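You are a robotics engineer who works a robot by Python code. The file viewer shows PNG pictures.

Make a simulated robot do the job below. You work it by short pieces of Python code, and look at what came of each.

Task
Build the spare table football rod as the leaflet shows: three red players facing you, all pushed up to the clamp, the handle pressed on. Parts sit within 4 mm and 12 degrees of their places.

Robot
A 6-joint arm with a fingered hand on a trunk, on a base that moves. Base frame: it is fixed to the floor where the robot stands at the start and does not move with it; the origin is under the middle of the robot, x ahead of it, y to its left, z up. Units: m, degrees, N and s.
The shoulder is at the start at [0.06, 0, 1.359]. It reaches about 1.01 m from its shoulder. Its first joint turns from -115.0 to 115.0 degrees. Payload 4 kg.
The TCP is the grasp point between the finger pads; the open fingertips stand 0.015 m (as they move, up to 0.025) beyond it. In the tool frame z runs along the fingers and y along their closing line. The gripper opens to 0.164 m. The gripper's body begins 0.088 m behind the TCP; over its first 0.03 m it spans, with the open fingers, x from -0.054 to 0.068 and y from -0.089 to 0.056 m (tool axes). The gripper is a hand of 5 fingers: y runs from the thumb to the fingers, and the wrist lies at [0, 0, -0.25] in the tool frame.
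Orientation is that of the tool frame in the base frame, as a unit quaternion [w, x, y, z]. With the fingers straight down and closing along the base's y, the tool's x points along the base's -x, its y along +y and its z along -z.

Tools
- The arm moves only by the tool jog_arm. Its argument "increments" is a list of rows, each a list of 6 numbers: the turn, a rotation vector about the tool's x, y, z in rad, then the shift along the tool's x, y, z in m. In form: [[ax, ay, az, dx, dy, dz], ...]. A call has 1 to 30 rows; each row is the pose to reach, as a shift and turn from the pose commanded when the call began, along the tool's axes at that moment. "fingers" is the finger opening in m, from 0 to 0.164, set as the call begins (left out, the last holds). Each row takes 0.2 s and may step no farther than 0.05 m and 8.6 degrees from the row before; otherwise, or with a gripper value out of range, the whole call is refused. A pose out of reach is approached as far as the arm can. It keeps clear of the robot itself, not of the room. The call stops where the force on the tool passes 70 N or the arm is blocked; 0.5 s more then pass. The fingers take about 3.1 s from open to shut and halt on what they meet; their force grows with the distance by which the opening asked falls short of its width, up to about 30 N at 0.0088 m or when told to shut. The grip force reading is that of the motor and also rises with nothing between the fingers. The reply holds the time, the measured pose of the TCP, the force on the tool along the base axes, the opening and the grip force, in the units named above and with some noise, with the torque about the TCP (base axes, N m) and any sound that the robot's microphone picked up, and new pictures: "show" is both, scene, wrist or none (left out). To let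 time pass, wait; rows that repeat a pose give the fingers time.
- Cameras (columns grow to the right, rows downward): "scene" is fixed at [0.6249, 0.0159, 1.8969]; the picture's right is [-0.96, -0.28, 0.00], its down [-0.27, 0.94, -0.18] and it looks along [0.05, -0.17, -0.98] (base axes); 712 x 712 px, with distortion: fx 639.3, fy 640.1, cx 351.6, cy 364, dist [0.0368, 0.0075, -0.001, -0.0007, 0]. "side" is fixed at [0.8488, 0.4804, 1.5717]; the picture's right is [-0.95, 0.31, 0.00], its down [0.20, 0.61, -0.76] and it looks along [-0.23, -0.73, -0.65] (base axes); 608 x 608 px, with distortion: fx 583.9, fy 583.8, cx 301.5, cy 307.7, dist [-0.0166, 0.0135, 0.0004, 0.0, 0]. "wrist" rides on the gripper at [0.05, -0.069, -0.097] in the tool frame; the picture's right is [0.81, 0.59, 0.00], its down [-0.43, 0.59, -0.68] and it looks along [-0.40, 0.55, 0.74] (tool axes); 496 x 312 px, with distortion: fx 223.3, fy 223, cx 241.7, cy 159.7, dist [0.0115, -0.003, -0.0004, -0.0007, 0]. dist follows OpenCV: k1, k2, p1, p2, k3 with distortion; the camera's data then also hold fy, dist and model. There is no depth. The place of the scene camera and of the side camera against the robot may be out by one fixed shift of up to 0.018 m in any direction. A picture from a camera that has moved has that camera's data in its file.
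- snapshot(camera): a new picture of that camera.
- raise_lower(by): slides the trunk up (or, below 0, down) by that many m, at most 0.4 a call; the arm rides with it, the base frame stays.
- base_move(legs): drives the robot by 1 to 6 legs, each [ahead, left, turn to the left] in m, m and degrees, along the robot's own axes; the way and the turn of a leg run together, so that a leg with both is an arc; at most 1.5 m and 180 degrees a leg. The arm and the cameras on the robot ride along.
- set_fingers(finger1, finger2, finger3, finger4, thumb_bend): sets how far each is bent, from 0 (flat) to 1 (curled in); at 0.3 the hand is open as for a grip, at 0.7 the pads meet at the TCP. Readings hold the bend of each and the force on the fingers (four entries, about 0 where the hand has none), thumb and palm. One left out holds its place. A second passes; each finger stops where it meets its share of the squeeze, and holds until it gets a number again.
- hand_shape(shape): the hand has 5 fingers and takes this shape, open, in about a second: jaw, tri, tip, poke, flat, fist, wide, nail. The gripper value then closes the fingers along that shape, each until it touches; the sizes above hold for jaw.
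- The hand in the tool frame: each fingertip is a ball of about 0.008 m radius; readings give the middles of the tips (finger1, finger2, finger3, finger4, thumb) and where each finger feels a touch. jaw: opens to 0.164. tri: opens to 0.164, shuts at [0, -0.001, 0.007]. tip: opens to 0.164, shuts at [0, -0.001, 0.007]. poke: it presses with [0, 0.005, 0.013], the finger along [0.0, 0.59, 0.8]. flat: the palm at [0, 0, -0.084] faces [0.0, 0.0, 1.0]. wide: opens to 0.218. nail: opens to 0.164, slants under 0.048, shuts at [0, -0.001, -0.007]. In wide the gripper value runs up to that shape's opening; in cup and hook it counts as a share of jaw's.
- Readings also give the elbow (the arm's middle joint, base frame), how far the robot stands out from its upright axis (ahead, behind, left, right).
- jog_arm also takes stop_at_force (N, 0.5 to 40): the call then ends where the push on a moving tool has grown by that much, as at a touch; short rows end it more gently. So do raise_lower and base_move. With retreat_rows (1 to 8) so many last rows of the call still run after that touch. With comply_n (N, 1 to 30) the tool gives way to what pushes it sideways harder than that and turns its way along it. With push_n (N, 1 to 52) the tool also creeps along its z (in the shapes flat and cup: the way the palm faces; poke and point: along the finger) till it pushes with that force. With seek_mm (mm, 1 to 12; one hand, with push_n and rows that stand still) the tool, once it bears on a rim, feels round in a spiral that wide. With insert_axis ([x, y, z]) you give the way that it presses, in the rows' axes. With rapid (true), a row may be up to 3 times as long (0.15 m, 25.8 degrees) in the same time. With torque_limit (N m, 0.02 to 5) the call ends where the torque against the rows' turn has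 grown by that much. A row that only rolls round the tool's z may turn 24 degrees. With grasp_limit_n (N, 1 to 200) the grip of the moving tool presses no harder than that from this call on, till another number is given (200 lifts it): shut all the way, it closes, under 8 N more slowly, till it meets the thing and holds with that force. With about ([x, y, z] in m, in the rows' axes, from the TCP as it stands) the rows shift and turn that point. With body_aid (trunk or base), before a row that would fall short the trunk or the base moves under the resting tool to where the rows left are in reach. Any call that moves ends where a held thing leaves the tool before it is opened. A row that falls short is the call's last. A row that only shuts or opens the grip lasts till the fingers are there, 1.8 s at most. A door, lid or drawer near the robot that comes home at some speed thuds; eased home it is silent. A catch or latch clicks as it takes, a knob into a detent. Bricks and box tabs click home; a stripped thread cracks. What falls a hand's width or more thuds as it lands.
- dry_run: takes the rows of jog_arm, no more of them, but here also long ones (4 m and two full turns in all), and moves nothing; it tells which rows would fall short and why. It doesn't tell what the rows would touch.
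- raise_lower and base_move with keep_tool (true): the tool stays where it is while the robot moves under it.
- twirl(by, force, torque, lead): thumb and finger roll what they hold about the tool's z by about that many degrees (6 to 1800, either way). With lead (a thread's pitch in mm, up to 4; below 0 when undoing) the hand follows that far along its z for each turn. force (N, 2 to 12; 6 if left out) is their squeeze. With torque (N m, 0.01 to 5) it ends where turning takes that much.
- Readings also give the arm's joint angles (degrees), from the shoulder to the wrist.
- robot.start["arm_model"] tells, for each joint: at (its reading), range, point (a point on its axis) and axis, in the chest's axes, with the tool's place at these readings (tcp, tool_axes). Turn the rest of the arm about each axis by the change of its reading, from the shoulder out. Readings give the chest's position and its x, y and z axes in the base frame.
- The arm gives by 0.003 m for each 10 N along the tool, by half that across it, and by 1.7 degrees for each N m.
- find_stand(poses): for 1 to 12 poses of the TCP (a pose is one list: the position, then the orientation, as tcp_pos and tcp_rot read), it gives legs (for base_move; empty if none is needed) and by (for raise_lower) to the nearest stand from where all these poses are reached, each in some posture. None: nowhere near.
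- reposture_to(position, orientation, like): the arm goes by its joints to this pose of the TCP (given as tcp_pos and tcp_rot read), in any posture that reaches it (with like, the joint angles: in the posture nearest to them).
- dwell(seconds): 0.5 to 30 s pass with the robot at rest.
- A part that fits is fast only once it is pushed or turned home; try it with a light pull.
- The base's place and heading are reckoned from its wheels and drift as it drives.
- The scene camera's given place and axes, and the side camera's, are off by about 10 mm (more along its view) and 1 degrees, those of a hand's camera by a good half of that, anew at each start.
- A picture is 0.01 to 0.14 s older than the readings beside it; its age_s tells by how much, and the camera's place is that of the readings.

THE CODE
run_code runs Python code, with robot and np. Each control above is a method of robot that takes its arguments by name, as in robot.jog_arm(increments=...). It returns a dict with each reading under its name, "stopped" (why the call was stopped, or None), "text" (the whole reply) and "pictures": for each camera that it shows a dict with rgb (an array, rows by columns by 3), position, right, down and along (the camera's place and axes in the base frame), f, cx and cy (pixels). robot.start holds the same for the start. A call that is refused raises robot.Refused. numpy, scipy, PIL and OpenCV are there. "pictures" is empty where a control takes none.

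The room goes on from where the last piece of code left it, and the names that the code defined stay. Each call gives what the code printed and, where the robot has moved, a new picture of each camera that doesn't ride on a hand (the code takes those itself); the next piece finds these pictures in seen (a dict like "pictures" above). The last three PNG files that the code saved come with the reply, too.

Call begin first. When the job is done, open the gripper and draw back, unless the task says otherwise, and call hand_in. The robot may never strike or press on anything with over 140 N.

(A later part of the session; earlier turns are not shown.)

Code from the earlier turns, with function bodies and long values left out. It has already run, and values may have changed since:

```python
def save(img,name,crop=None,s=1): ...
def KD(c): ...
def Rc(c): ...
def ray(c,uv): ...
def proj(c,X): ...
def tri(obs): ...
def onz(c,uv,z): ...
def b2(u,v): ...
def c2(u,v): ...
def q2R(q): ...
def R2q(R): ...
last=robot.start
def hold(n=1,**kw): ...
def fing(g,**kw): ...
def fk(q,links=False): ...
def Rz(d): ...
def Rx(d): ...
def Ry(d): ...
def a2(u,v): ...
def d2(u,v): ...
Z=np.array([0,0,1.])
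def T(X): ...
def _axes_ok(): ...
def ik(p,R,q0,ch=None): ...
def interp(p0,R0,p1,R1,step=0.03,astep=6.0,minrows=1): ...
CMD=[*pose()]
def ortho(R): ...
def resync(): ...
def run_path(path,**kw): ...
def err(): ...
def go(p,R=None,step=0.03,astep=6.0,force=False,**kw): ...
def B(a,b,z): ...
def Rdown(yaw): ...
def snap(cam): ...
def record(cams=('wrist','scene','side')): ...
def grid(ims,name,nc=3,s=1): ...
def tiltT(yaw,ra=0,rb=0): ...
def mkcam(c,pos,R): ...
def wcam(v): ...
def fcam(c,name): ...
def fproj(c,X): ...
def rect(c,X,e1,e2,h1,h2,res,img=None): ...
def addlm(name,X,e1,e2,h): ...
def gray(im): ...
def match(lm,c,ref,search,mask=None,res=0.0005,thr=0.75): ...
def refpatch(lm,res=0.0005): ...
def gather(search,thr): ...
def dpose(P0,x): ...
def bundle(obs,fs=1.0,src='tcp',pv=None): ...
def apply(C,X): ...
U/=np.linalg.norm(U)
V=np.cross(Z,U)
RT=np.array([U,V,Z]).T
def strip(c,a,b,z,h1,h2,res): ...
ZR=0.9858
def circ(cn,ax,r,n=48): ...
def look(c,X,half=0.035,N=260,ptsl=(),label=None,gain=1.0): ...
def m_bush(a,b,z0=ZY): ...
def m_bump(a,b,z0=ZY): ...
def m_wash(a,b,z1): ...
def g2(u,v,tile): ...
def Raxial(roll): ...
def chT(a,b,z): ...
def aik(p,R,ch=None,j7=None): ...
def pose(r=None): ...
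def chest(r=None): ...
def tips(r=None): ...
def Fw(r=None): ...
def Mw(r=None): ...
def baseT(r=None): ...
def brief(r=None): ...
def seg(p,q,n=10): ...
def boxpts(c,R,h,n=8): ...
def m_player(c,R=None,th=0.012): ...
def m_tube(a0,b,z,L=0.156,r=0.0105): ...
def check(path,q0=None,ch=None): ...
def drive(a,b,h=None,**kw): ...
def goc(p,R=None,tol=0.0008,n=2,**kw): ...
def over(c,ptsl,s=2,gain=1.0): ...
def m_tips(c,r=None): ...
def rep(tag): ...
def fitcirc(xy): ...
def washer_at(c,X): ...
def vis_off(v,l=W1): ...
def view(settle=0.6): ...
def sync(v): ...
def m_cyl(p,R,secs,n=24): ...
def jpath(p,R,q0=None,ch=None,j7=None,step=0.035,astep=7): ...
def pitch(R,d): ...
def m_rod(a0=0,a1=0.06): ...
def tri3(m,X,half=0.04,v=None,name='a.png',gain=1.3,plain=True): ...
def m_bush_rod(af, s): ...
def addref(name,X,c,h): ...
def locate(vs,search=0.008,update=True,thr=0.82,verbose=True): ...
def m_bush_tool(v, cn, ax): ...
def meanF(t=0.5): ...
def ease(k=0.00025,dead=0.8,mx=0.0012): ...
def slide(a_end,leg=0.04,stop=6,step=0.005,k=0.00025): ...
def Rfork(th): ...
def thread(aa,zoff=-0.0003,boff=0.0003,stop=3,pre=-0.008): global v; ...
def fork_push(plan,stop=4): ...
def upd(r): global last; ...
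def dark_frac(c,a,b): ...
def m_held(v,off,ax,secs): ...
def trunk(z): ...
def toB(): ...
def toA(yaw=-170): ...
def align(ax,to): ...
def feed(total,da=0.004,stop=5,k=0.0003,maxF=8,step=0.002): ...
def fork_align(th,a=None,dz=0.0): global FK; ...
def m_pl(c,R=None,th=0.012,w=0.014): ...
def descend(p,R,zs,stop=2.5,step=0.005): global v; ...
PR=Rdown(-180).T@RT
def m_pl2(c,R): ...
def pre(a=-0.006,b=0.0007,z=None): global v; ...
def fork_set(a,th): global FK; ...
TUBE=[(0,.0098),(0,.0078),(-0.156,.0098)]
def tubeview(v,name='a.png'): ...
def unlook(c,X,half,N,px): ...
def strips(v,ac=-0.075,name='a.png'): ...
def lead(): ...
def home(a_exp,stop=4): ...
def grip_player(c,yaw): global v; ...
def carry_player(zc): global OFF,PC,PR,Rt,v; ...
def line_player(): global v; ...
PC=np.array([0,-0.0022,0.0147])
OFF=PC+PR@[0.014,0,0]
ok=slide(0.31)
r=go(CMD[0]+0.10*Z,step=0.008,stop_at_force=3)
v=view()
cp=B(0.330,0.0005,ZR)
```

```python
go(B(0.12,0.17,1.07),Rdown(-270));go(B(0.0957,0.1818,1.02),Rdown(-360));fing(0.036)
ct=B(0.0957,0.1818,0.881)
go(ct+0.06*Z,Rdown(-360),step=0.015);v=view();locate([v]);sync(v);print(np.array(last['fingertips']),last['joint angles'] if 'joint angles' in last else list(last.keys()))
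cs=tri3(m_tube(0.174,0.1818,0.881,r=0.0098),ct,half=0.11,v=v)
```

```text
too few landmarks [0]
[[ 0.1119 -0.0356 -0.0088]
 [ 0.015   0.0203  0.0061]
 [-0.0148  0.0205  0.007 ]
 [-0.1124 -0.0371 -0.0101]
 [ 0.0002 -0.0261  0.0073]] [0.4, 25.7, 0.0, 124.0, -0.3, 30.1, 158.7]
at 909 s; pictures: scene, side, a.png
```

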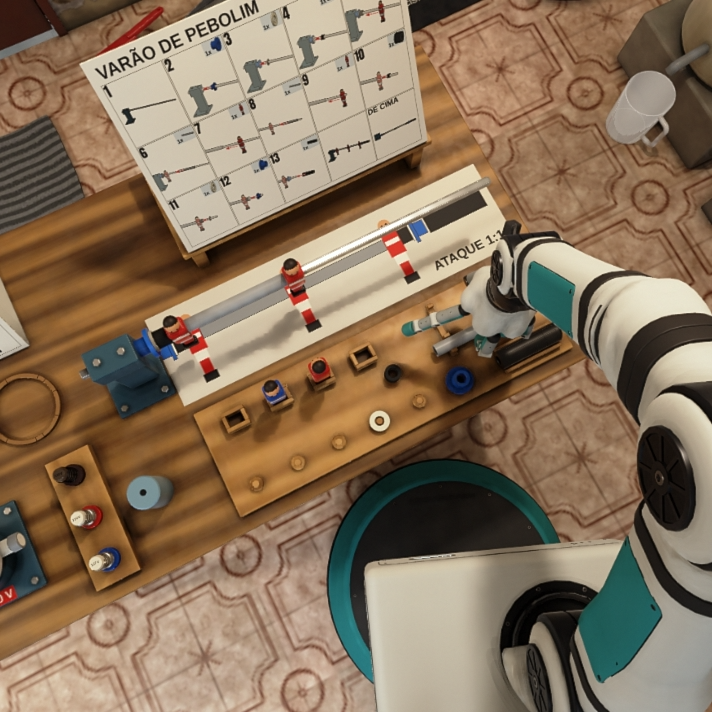

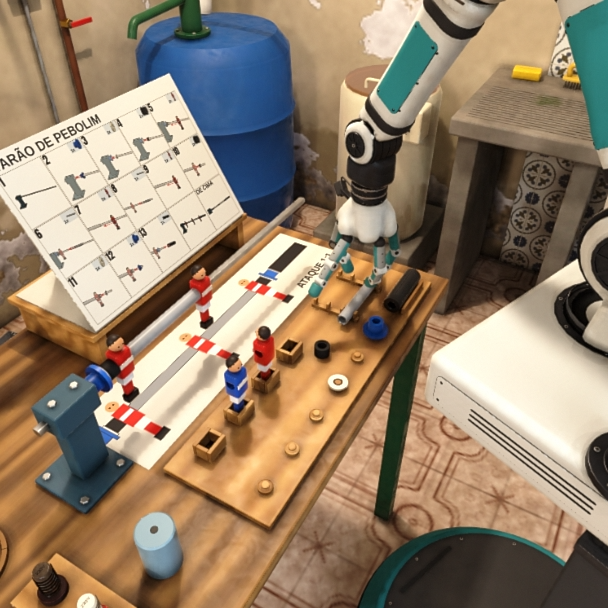

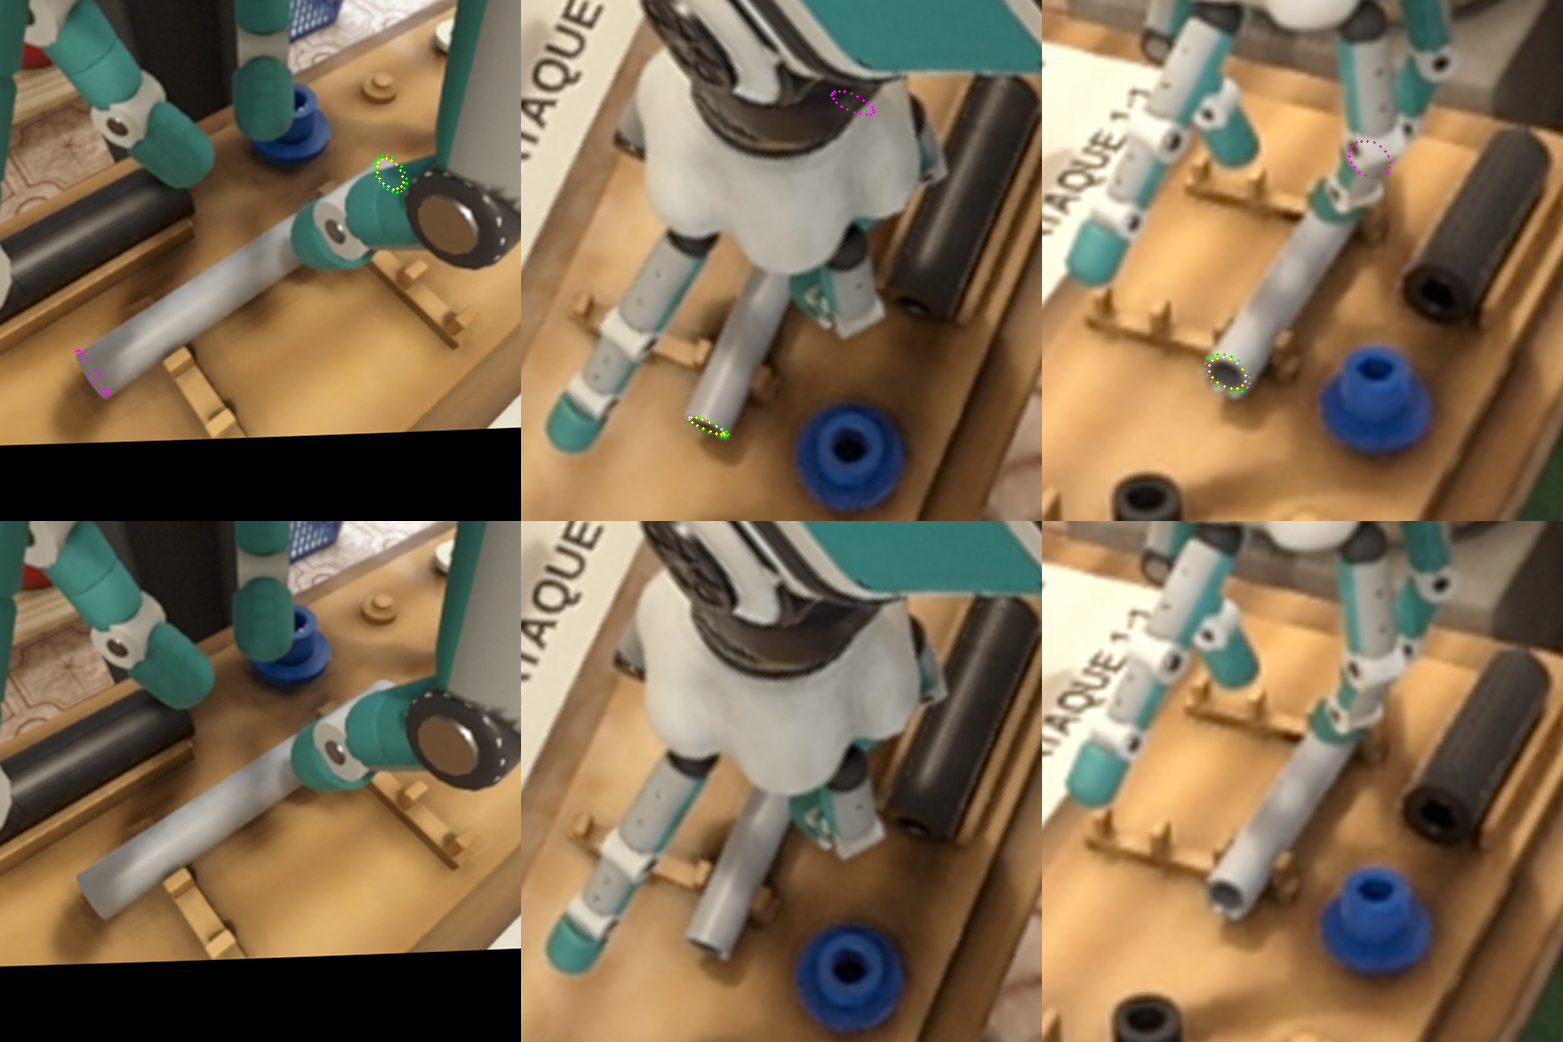

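```python
pg=ct+0.0062*Z+0.0020*V
ok=descend(pg,Rdown(-360),[0.025,0.010,0.0]);print(ok,Fw())
e=pg-v['p'];print(T(v['p']),e)
if np.linalg.norm(e)>0.0008: go(pg,Rdown(-360),stop_at_force=2.5);v=view();sync(v);print(T(v['p']))
cs=tri3(m_tube(0.174,0.1818,0.881,r=0.0098),ct,half=0.09,v=v)
```

```text
too few landmarks [0]
0.025 [0.0934 0.1855 0.9123] [0.1, 0.0, 0.0, 0.0, 0.1, 0.0]
too few landmarks [0]
0.01 [0.097  0.1824 0.8969] [0.0, 0.0, 0.1, 0.0, 0.1, 0.1]
too few landmarks [0]
0.0 [0.0962 0.184  0.8857] [0.0, 0.0, 0.1, 0.0, 0.1, 0.1]
True [ 0.2523 -0.4757 -0.2   ]
[0.0962 0.184  0.8857] [-0.0003 -0.0005  0.0015]
[0.0936 0.1844 0.8887]
at 916 s; pictures: scene, side, a.png
```

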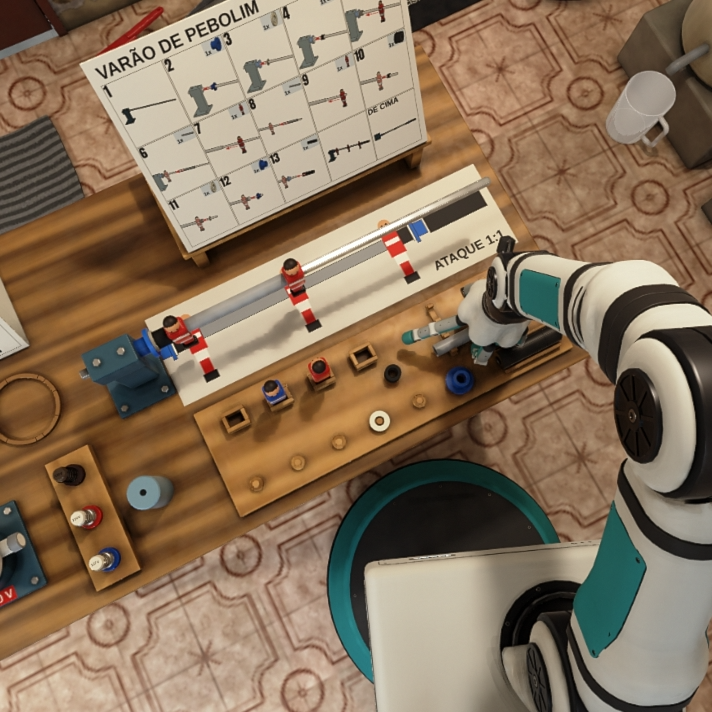

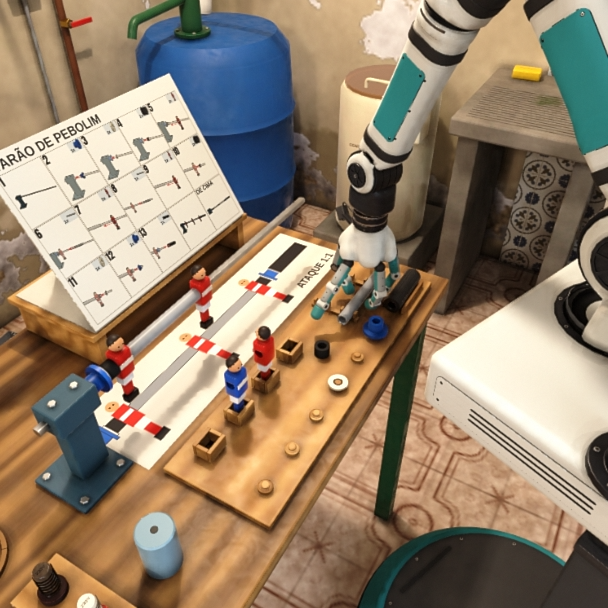

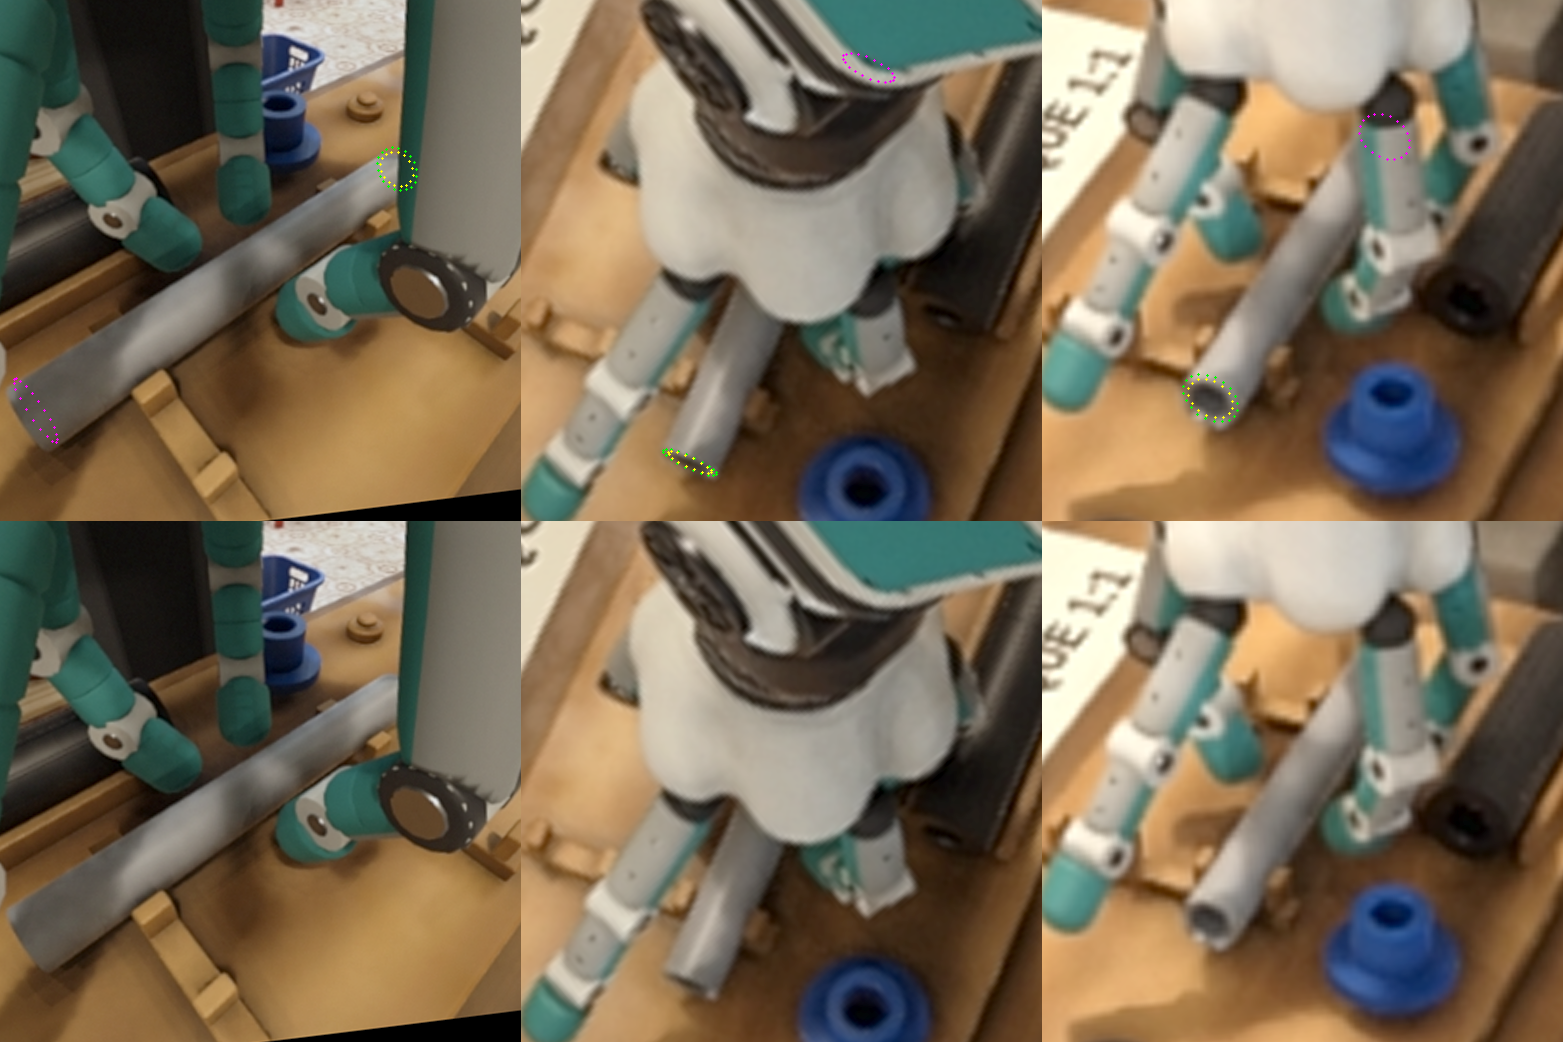

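```python
go(CMD[0]-0.002*Z+0.001*U,stop_at_force=2.5);v=view();sync(v);print(T(v['p']))
fing(0.030);hold(3)
hold(8,fingers=0.0,grasp_limit_n=7.5);hold(4);brief();print(np.array(last['fingertips']),last.get('touch'))
v=view();sync(v);print(T(v['p']));vg=v
OFF=v['R'].T@(B(0.018,0.1818,0.8805)-v['p']);AX=v['R'].T@(-U);print(OFF,AX)
a1=look(wcam(v),ct,0.09,520,gain=1.3)
r=go(CMD[0]+0.03*Z,step=0.005,stop_at_force=4);brief();print(np.array(last['fingertips']))
v=view();sync(v)
cs=tri3(m_held(v,OFF,AX,TUBE),ct+0.03*Z,half=0.10,v=v)
```

```text
[0.0954 0.1833 0.8876]
t 923.0 T [0.0956 0.1829 0.8876] F [-0.2 -1.8  1.5] M [-0.03 -0.02 -0.03] gap 0.0177 grip 7.1 ff [0.0, 3.8, 2.6, 0.1, 8.8, 0.0] stop None
[[ 0.094  -0.0302  0.003 ]
 [ 0.0084  0.0127  0.0056]
 [-0.0096  0.0134  0.0062]
 [-0.0946 -0.0312  0.0029]
 [-0.0002 -0.0176  0.0074]] [None, [0.0087, 0.007, 0.007], [-0.0095, 0.0072, 0.0068], None, [-0.0005, -0.0125, 0.0074]]
[0.0954 0.1833 0.8873]
[ 0.0774 -0.0016  0.0069] [ 1.     -0.0017  0.0004]
t 925.5 T [0.0955 0.1846 0.9163] F [-0.1 -0.  -0.3] M [-0.02  0.01 -0.01] gap 0.0175 grip 7.5 ff [0.0, 4.0, 2.7, 0.0, 7.3, 0.0] stop None
[[ 0.094  -0.0302  0.003 ]
 [ 0.0084  0.0127  0.0056]
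 [-0.0106  0.0117  0.0058]
 [-0.0946 -0.0312  0.0029]
 [ 0.0002 -0.0172  0.0069]]
at 926 s; pictures: scene, side, a.png
```

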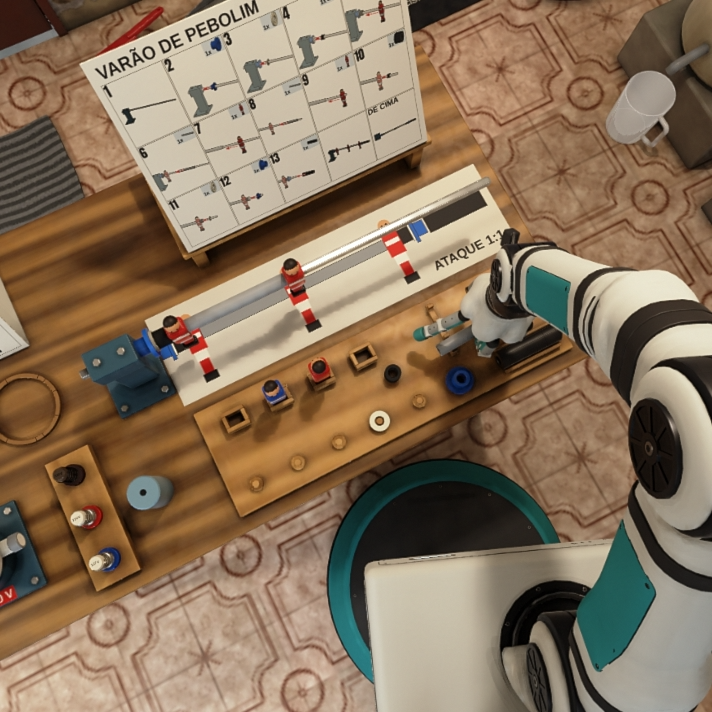

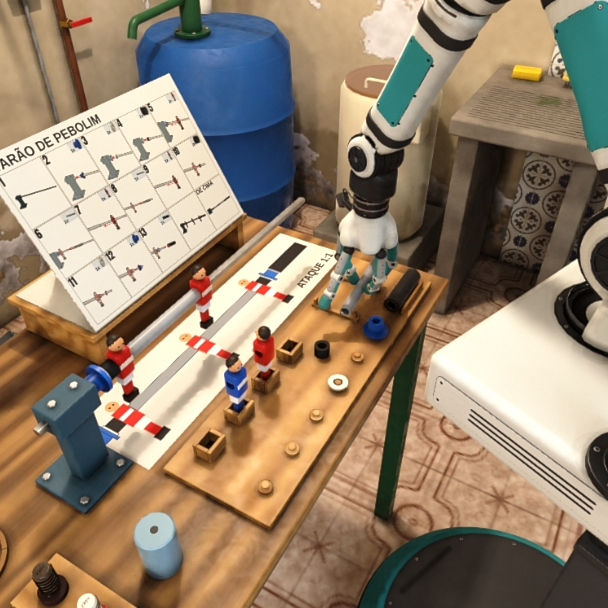

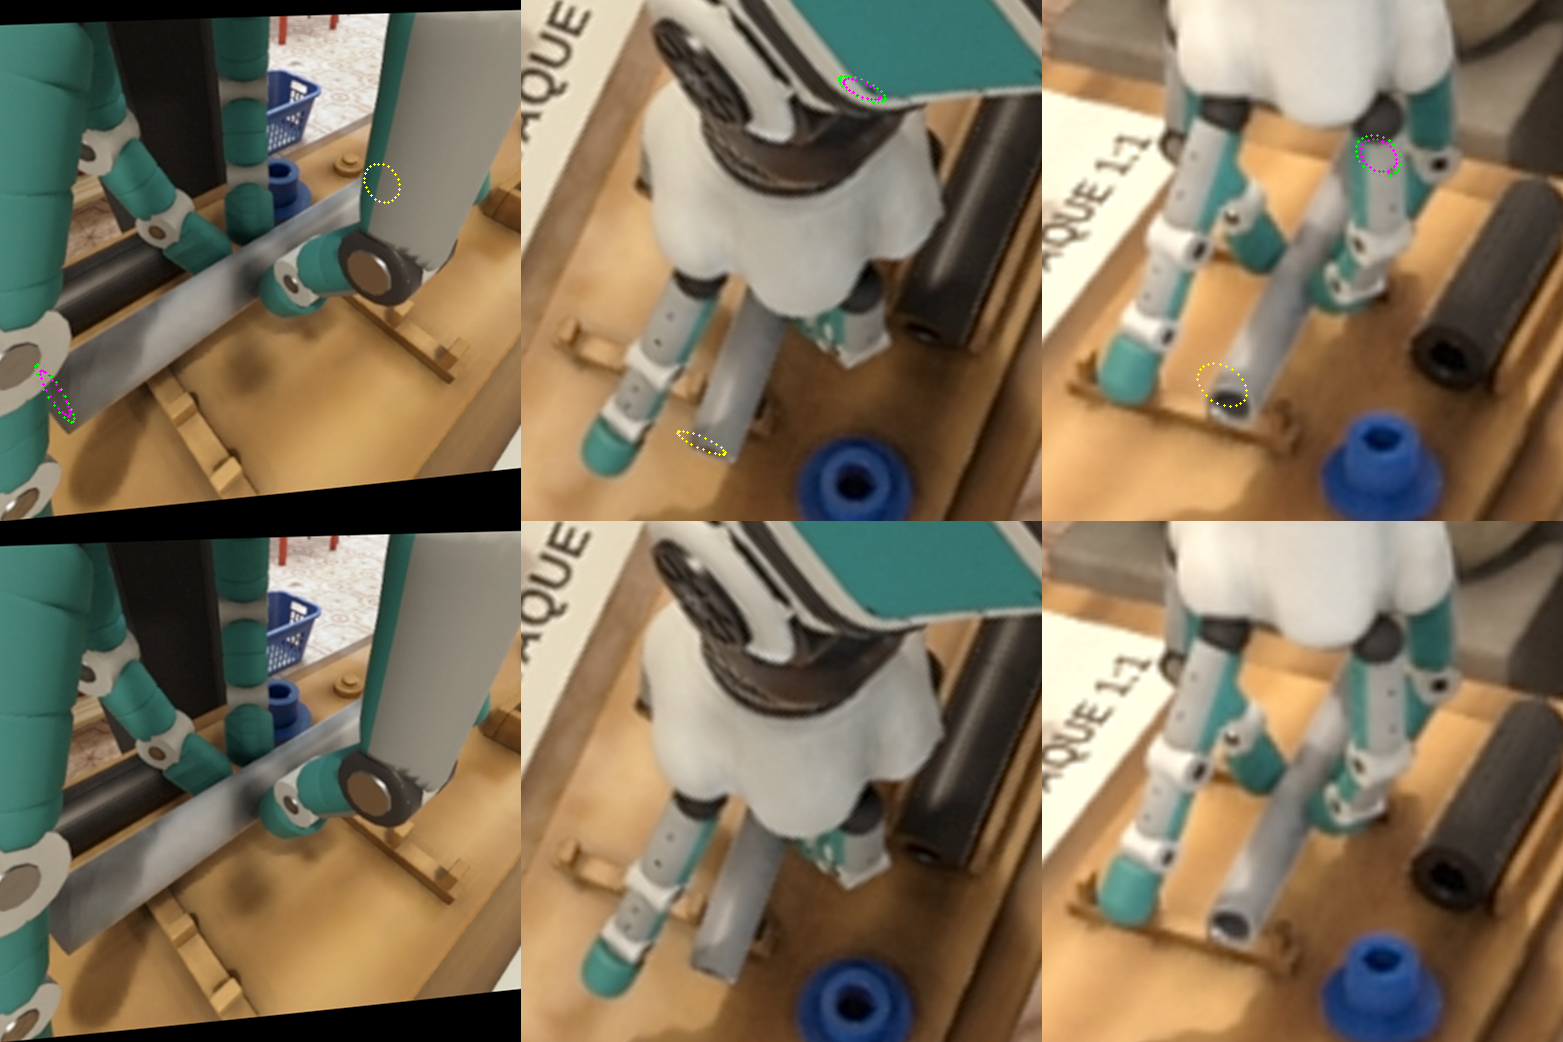

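```python
go(B(0.0957,0.1818,1.07),step=0.02);go(B(0.08,0.17,1.08),Rdown(-270));go(B(0.10,0.08,1.10),Rdown(-180))
v=view();locate([v]);sync(v)
OFF=np.array([0.0774,-0.002,0.0075]);AX=np.array([1.0,0,0]);Rt=Rdown(-180)
go(B(-0.10,0.0,1.08),Rt);go(B(-0.015,0.0003,ZR)-Rt@OFF,Rt,step=0.015);brief()
v=view();print('read',T(v['p']+v['R']@OFF));locate([v],update=False);print('vis',T(v['p']+v['R']@OFF))
cs=tubeview(v);strips(v,name='b.png');print(TUBE)
```

```text
loc OK n [29] inl 29 med 0.1 shift [0.2 0.3] deg -0.05 pv [[0.0, 0.0, -0.0]]
t 940.9 T [-0.0908 -0.0026  0.9941] F [ 0.6 -0.1 -0.6] M [-0.01 -0.01 -0.01] gap 0.0172 grip 7.3 ff [0.0, 4.0, 2.5, 0.1, 7.1, 0.0] stop None
read [-0.0131 -0.0003  0.9867]
loc REJECTED n [3] inl 2 med 0.15 shift [-0.2  0.2] deg 0.01 pv [[-0.0, 0.0, -0.2]]
vis [-0.0131 -0.0003  0.9867]
[(0, 0.0098), (0, 0.0078), (-0.156, 0.0098)]
at 941 s; pictures: scene, side, a.png, b.png
```

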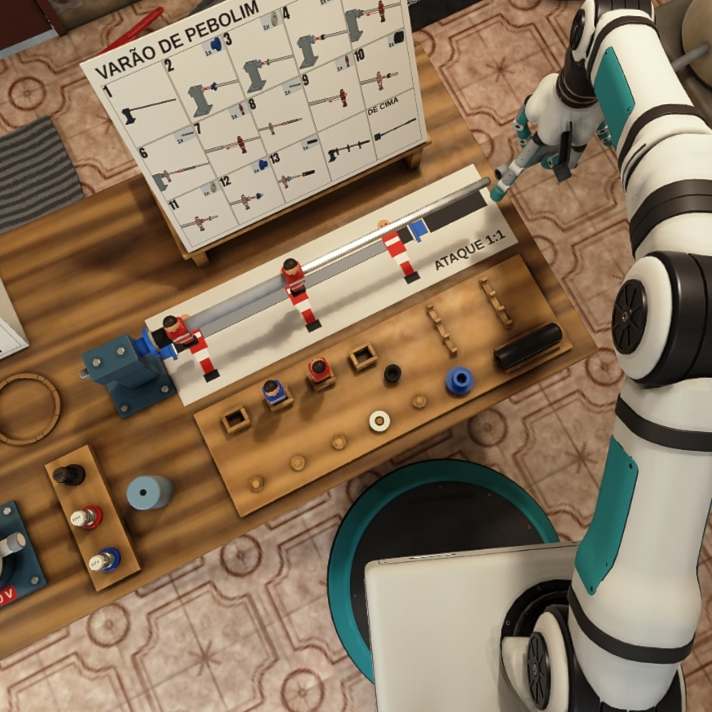

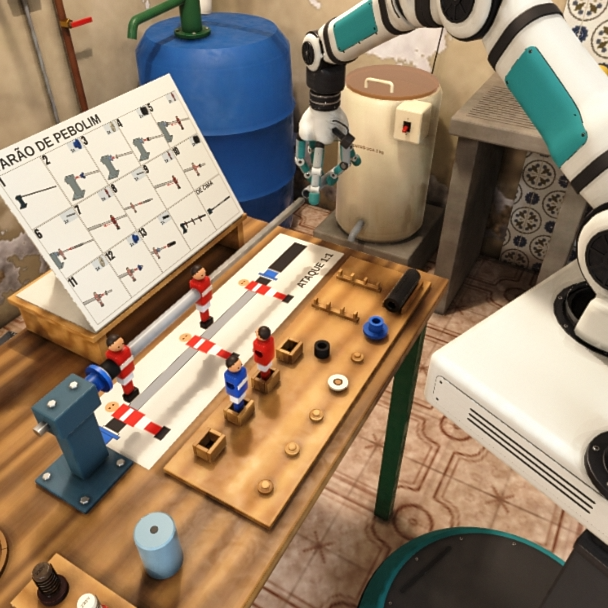

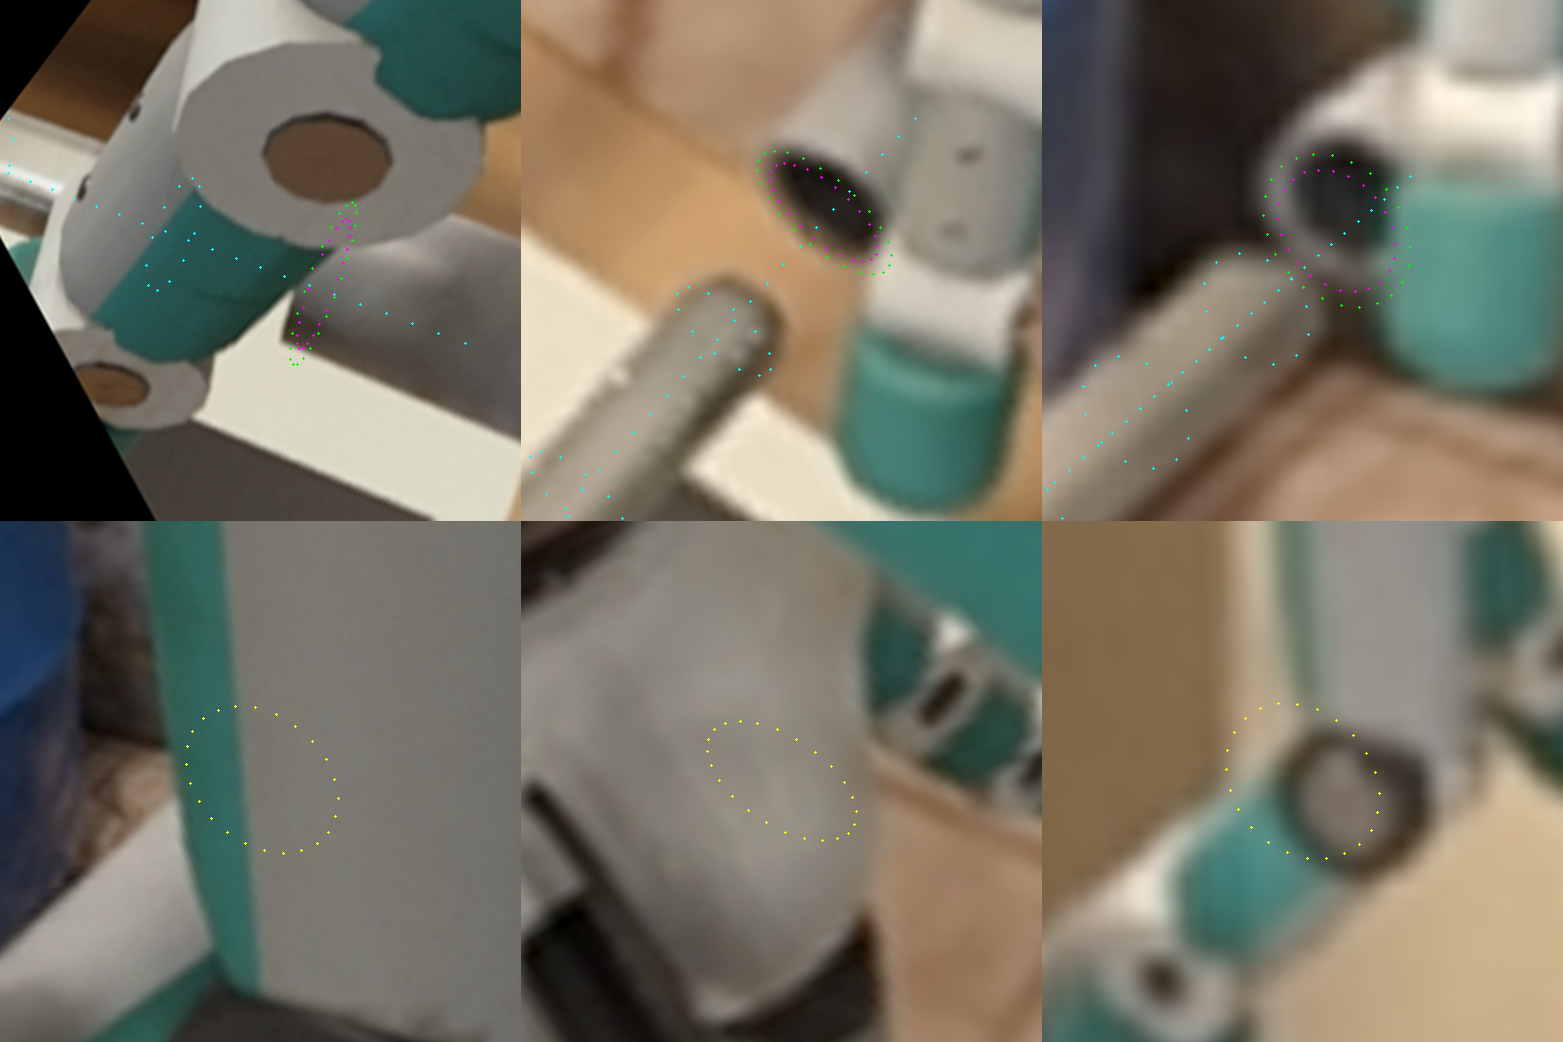

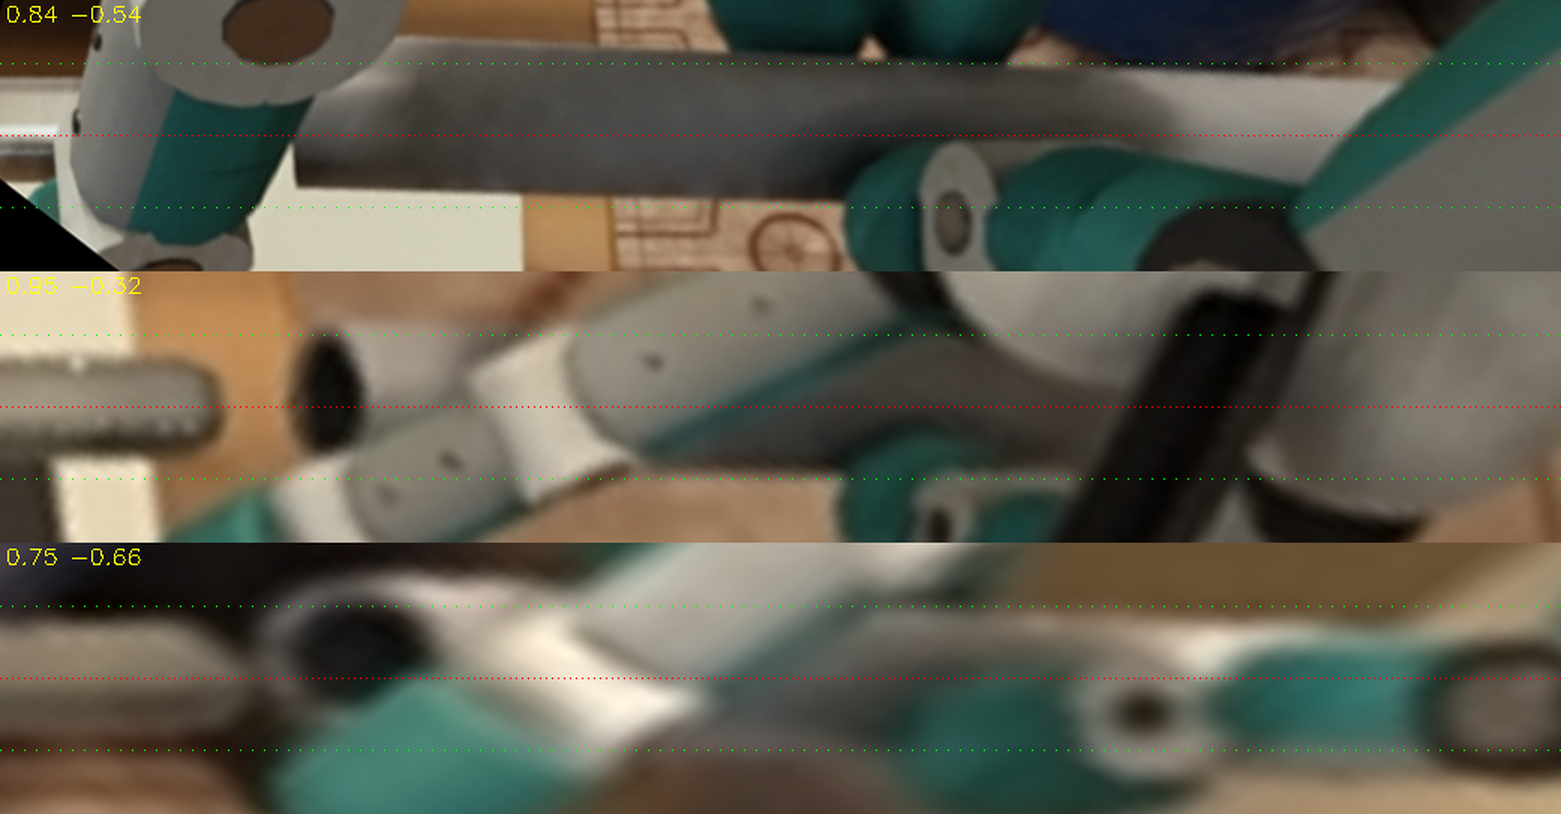

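```python
OFF=v['R'].T@(B(-0.013,0.0002,ZR+0.0057)-v['p']);AX=v['R'].T@(U+0.004*V+0.070*Z);AX/=np.linalg.norm(AX);print(OFF,AX)
Rt=Rdown(-180)@align(AX,[1,0,0]);sync(v)
go(B(-0.010,0.0003,ZR)-Rt@OFF,Rt,step=0.004,astep=2);brief()
v=view();print('read',T(v['p']+v['R']@OFF),RT.T@v['R']@AX)
cs=tubeview(v);strips(v,name='b.png');
```

```text
[ 0.0775 -0.0025  0.0027] [ 0.9977 -0.0003 -0.0678]
t 942.5 T [-0.0869 -0.0022  0.994 ] F [ 0.7 -0.9  0.3] M [-0.01 -0.02  0.  ] gap 0.0174 grip 7.1 ff [0.1, 4.0, 2.4, 0.0, 7.2, 0.0] stop None
read [-0.0097  0.0005  0.9858] [1.     0.0047 0.0019]
at 943 s; pictures: scene, side, a.png, b.png
```

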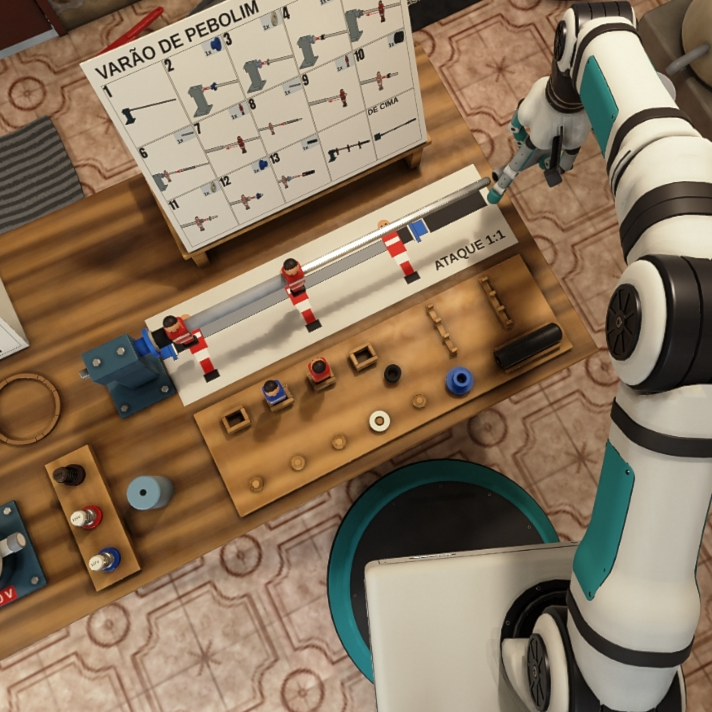

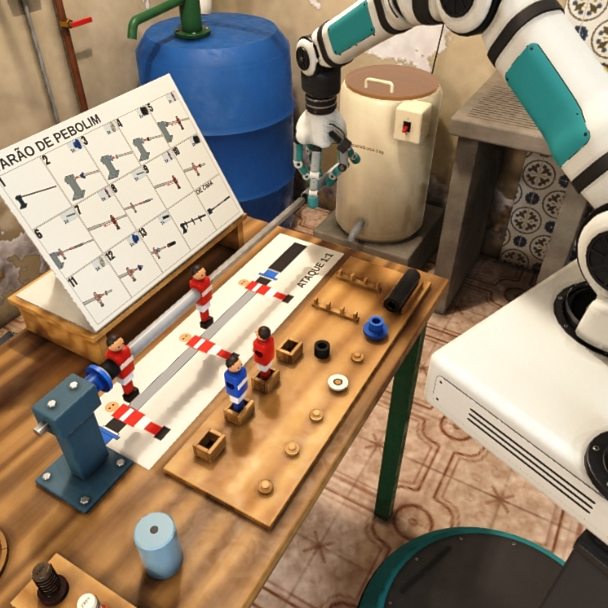

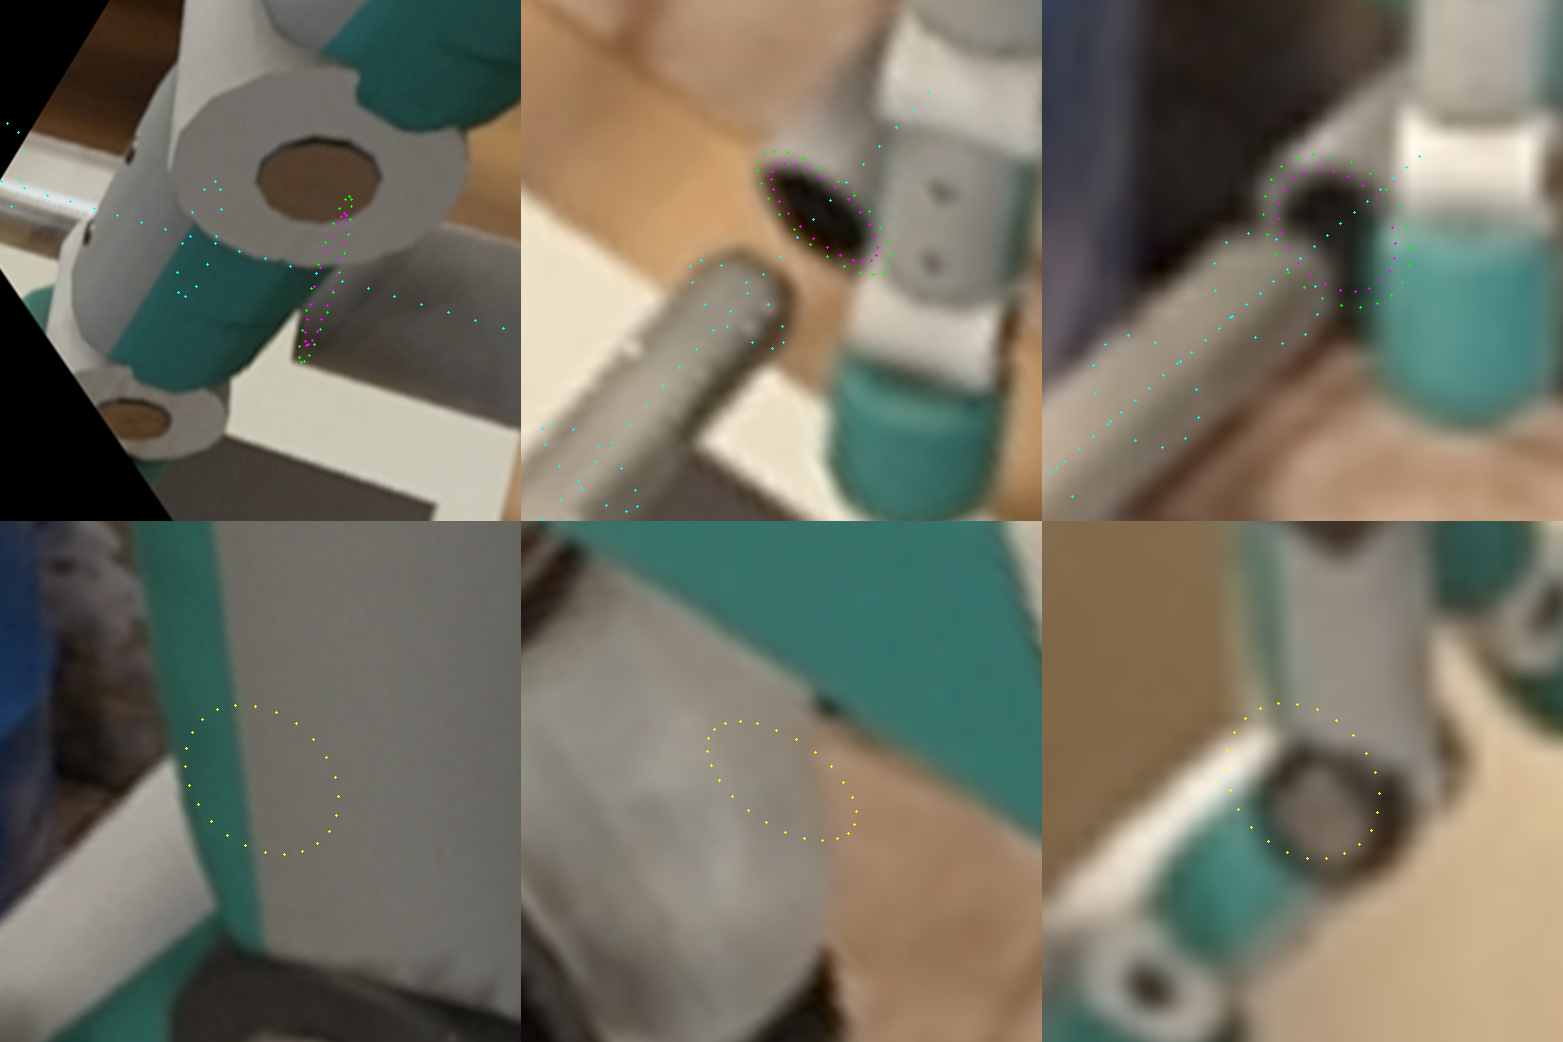

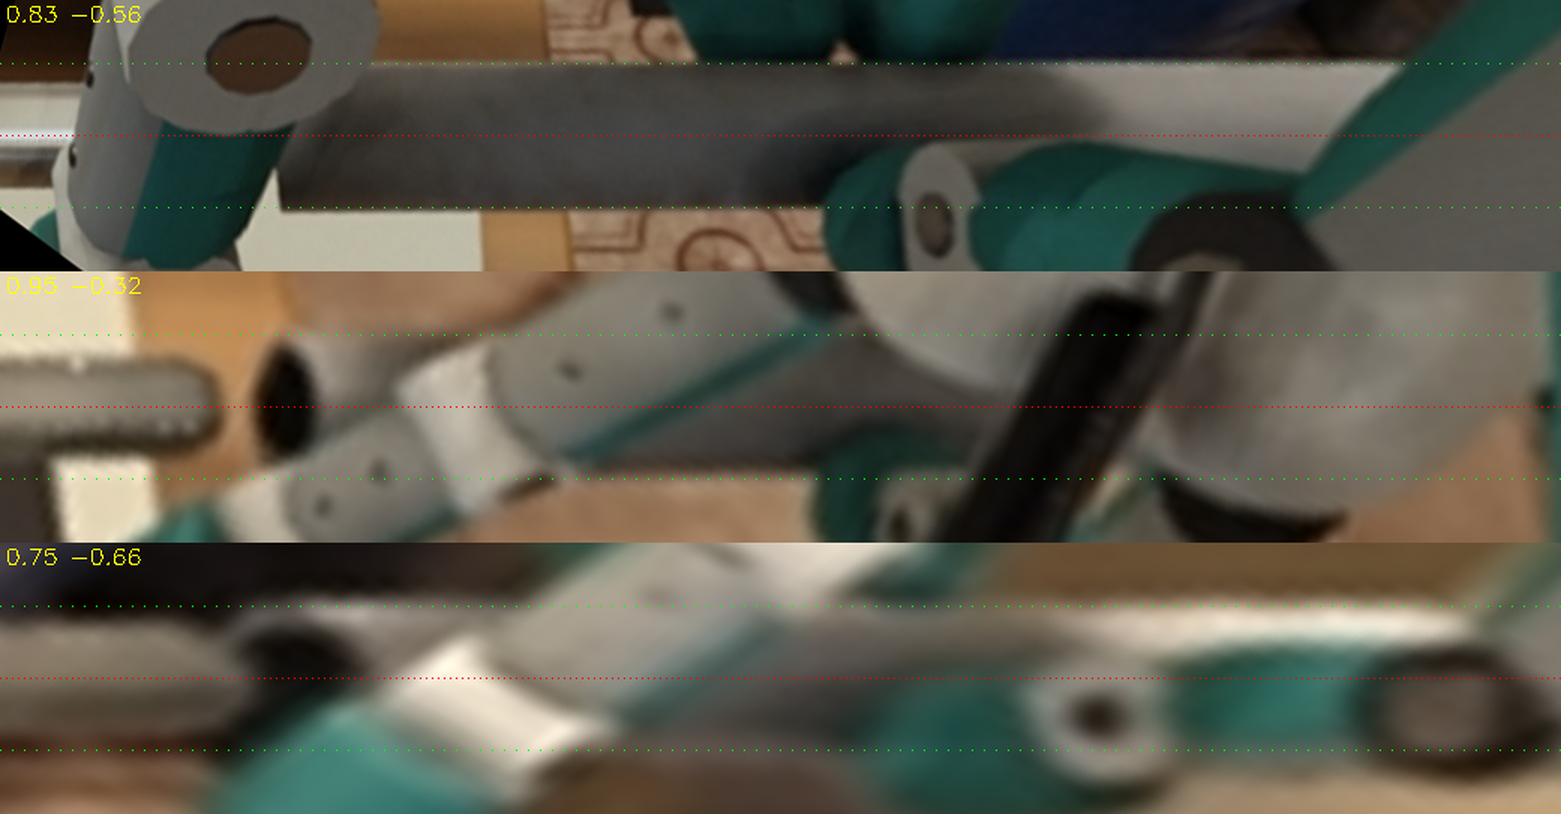

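```python
sync(v)
ok=feed(0.04,0.004,stop=3.5);print(ok)
if ok: ok=feed(0.06,0.012,stop=4,step=0.003);print(ok)
v=view();locate([v],update=False);print('vis',T(v['p']+v['R']@OFF));strips(v,ac=0.02,name='b.png');print(np.array(last['fingertips']))
```

```text
F0 [-0.   0.2 -0.6] F [ 0.7 -0.3  0.8] M [-0.02 -0.02  0.  ] at [-0.0047 -0.0005  0.9846]
F0 [-0.5  0.  -0.4] F [-0.   0.1 -0.3] M [-0.02  0.01  0.  ] at [-0.0015 -0.0005  0.9854]
F0 [-0.3  0.3 -0.5] F [-0.5 -0.8  0.5] M [-0.02  0.01  0.03] at [ 0.0016 -0.0006  0.9861]
F0 [-0.3  0.2 -0.5] F [-0.1 -0.8  0.6] M [-0.02  0.01  0.01] at [0.0068 0.0007 0.9839]
F0 [ 0.2 -0.4 -0.4] F [ 0.1  0.  -0.3] M [ 0.04 -0.02 -0.02] at [ 0.0114 -0.0002  0.9843]
F0 [ 0.1 -0.4 -0. ] F [ 0.2 -0.2  0. ] M [-0.01  0.02 -0.04] at [ 0.0134 -0.0004  0.9854]
F0 [-0.3 -0.6 -0.3] F [-0.2 -0.4 -0.1] M [-0.    0.03 -0.01] at [0.018  0.0004 0.9871]
F0 [-0.2 -0.4 -0.5] F [ 0.9  0.6 -1. ] M [0.01 0.   0.  ] at [ 0.0216 -0.0008  0.986 ]
F0 [ 0.1 -0.  -0.2] F [-0.7  0.3  0.8] M [ 0.02 -0.02 -0.03] at [ 0.0259 -0.0013  0.9857]
F0 [-0.8  0.2  0. ] F [-3.2  2.1  1.6] M [ 0.04  0.   -0.03] at [ 0.0285 -0.0015  0.9858]
True
F0 [-3.6  0.8  1.8] F [-2.3  1.   1.3] M [0.03 0.04 0.01] at [0.0427 0.0014 0.9871]
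F0 [-1.8  1.7  1.3] F [-1.4  0.9  2.9] M [ 0.03  0.   -0.01] at [0.0544 0.0004 0.9879]
F0 [-1.7  1.6  2.6] F [-1.7  2.1  2.5] M [ 0.08  0.01 -0.03] at [0.0653 0.0014 0.9873]
F0 [-2.1  2.3  2.2] F [-0.9  2.8  1. ] M [ 0.04  0.   -0.06] at [0.0776 0.0011 0.9886]
F0 [-1.3  2.6  0.6] F [-0.7  0.6  0.3] M [ 0.01  0.01 -0.02] at [0.0914 0.0011 0.9889]
True
loc OK n [10] inl 9 med 0.31 shift [-0.   0.5] deg 0.07 pv [[-0.0, 0.1, -0.5]]
vis [0.0911 0.0018 0.9882]
[[ 0.094  -0.0302  0.003 ]
 [ 0.009   0.0113  0.0058]
 [-0.009   0.0128  0.0057]
 [-0.0971 -0.031   0.0024]
 [ 0.     -0.0165  0.0057]]
at 967 s; pictures: scene, side, b.png
```

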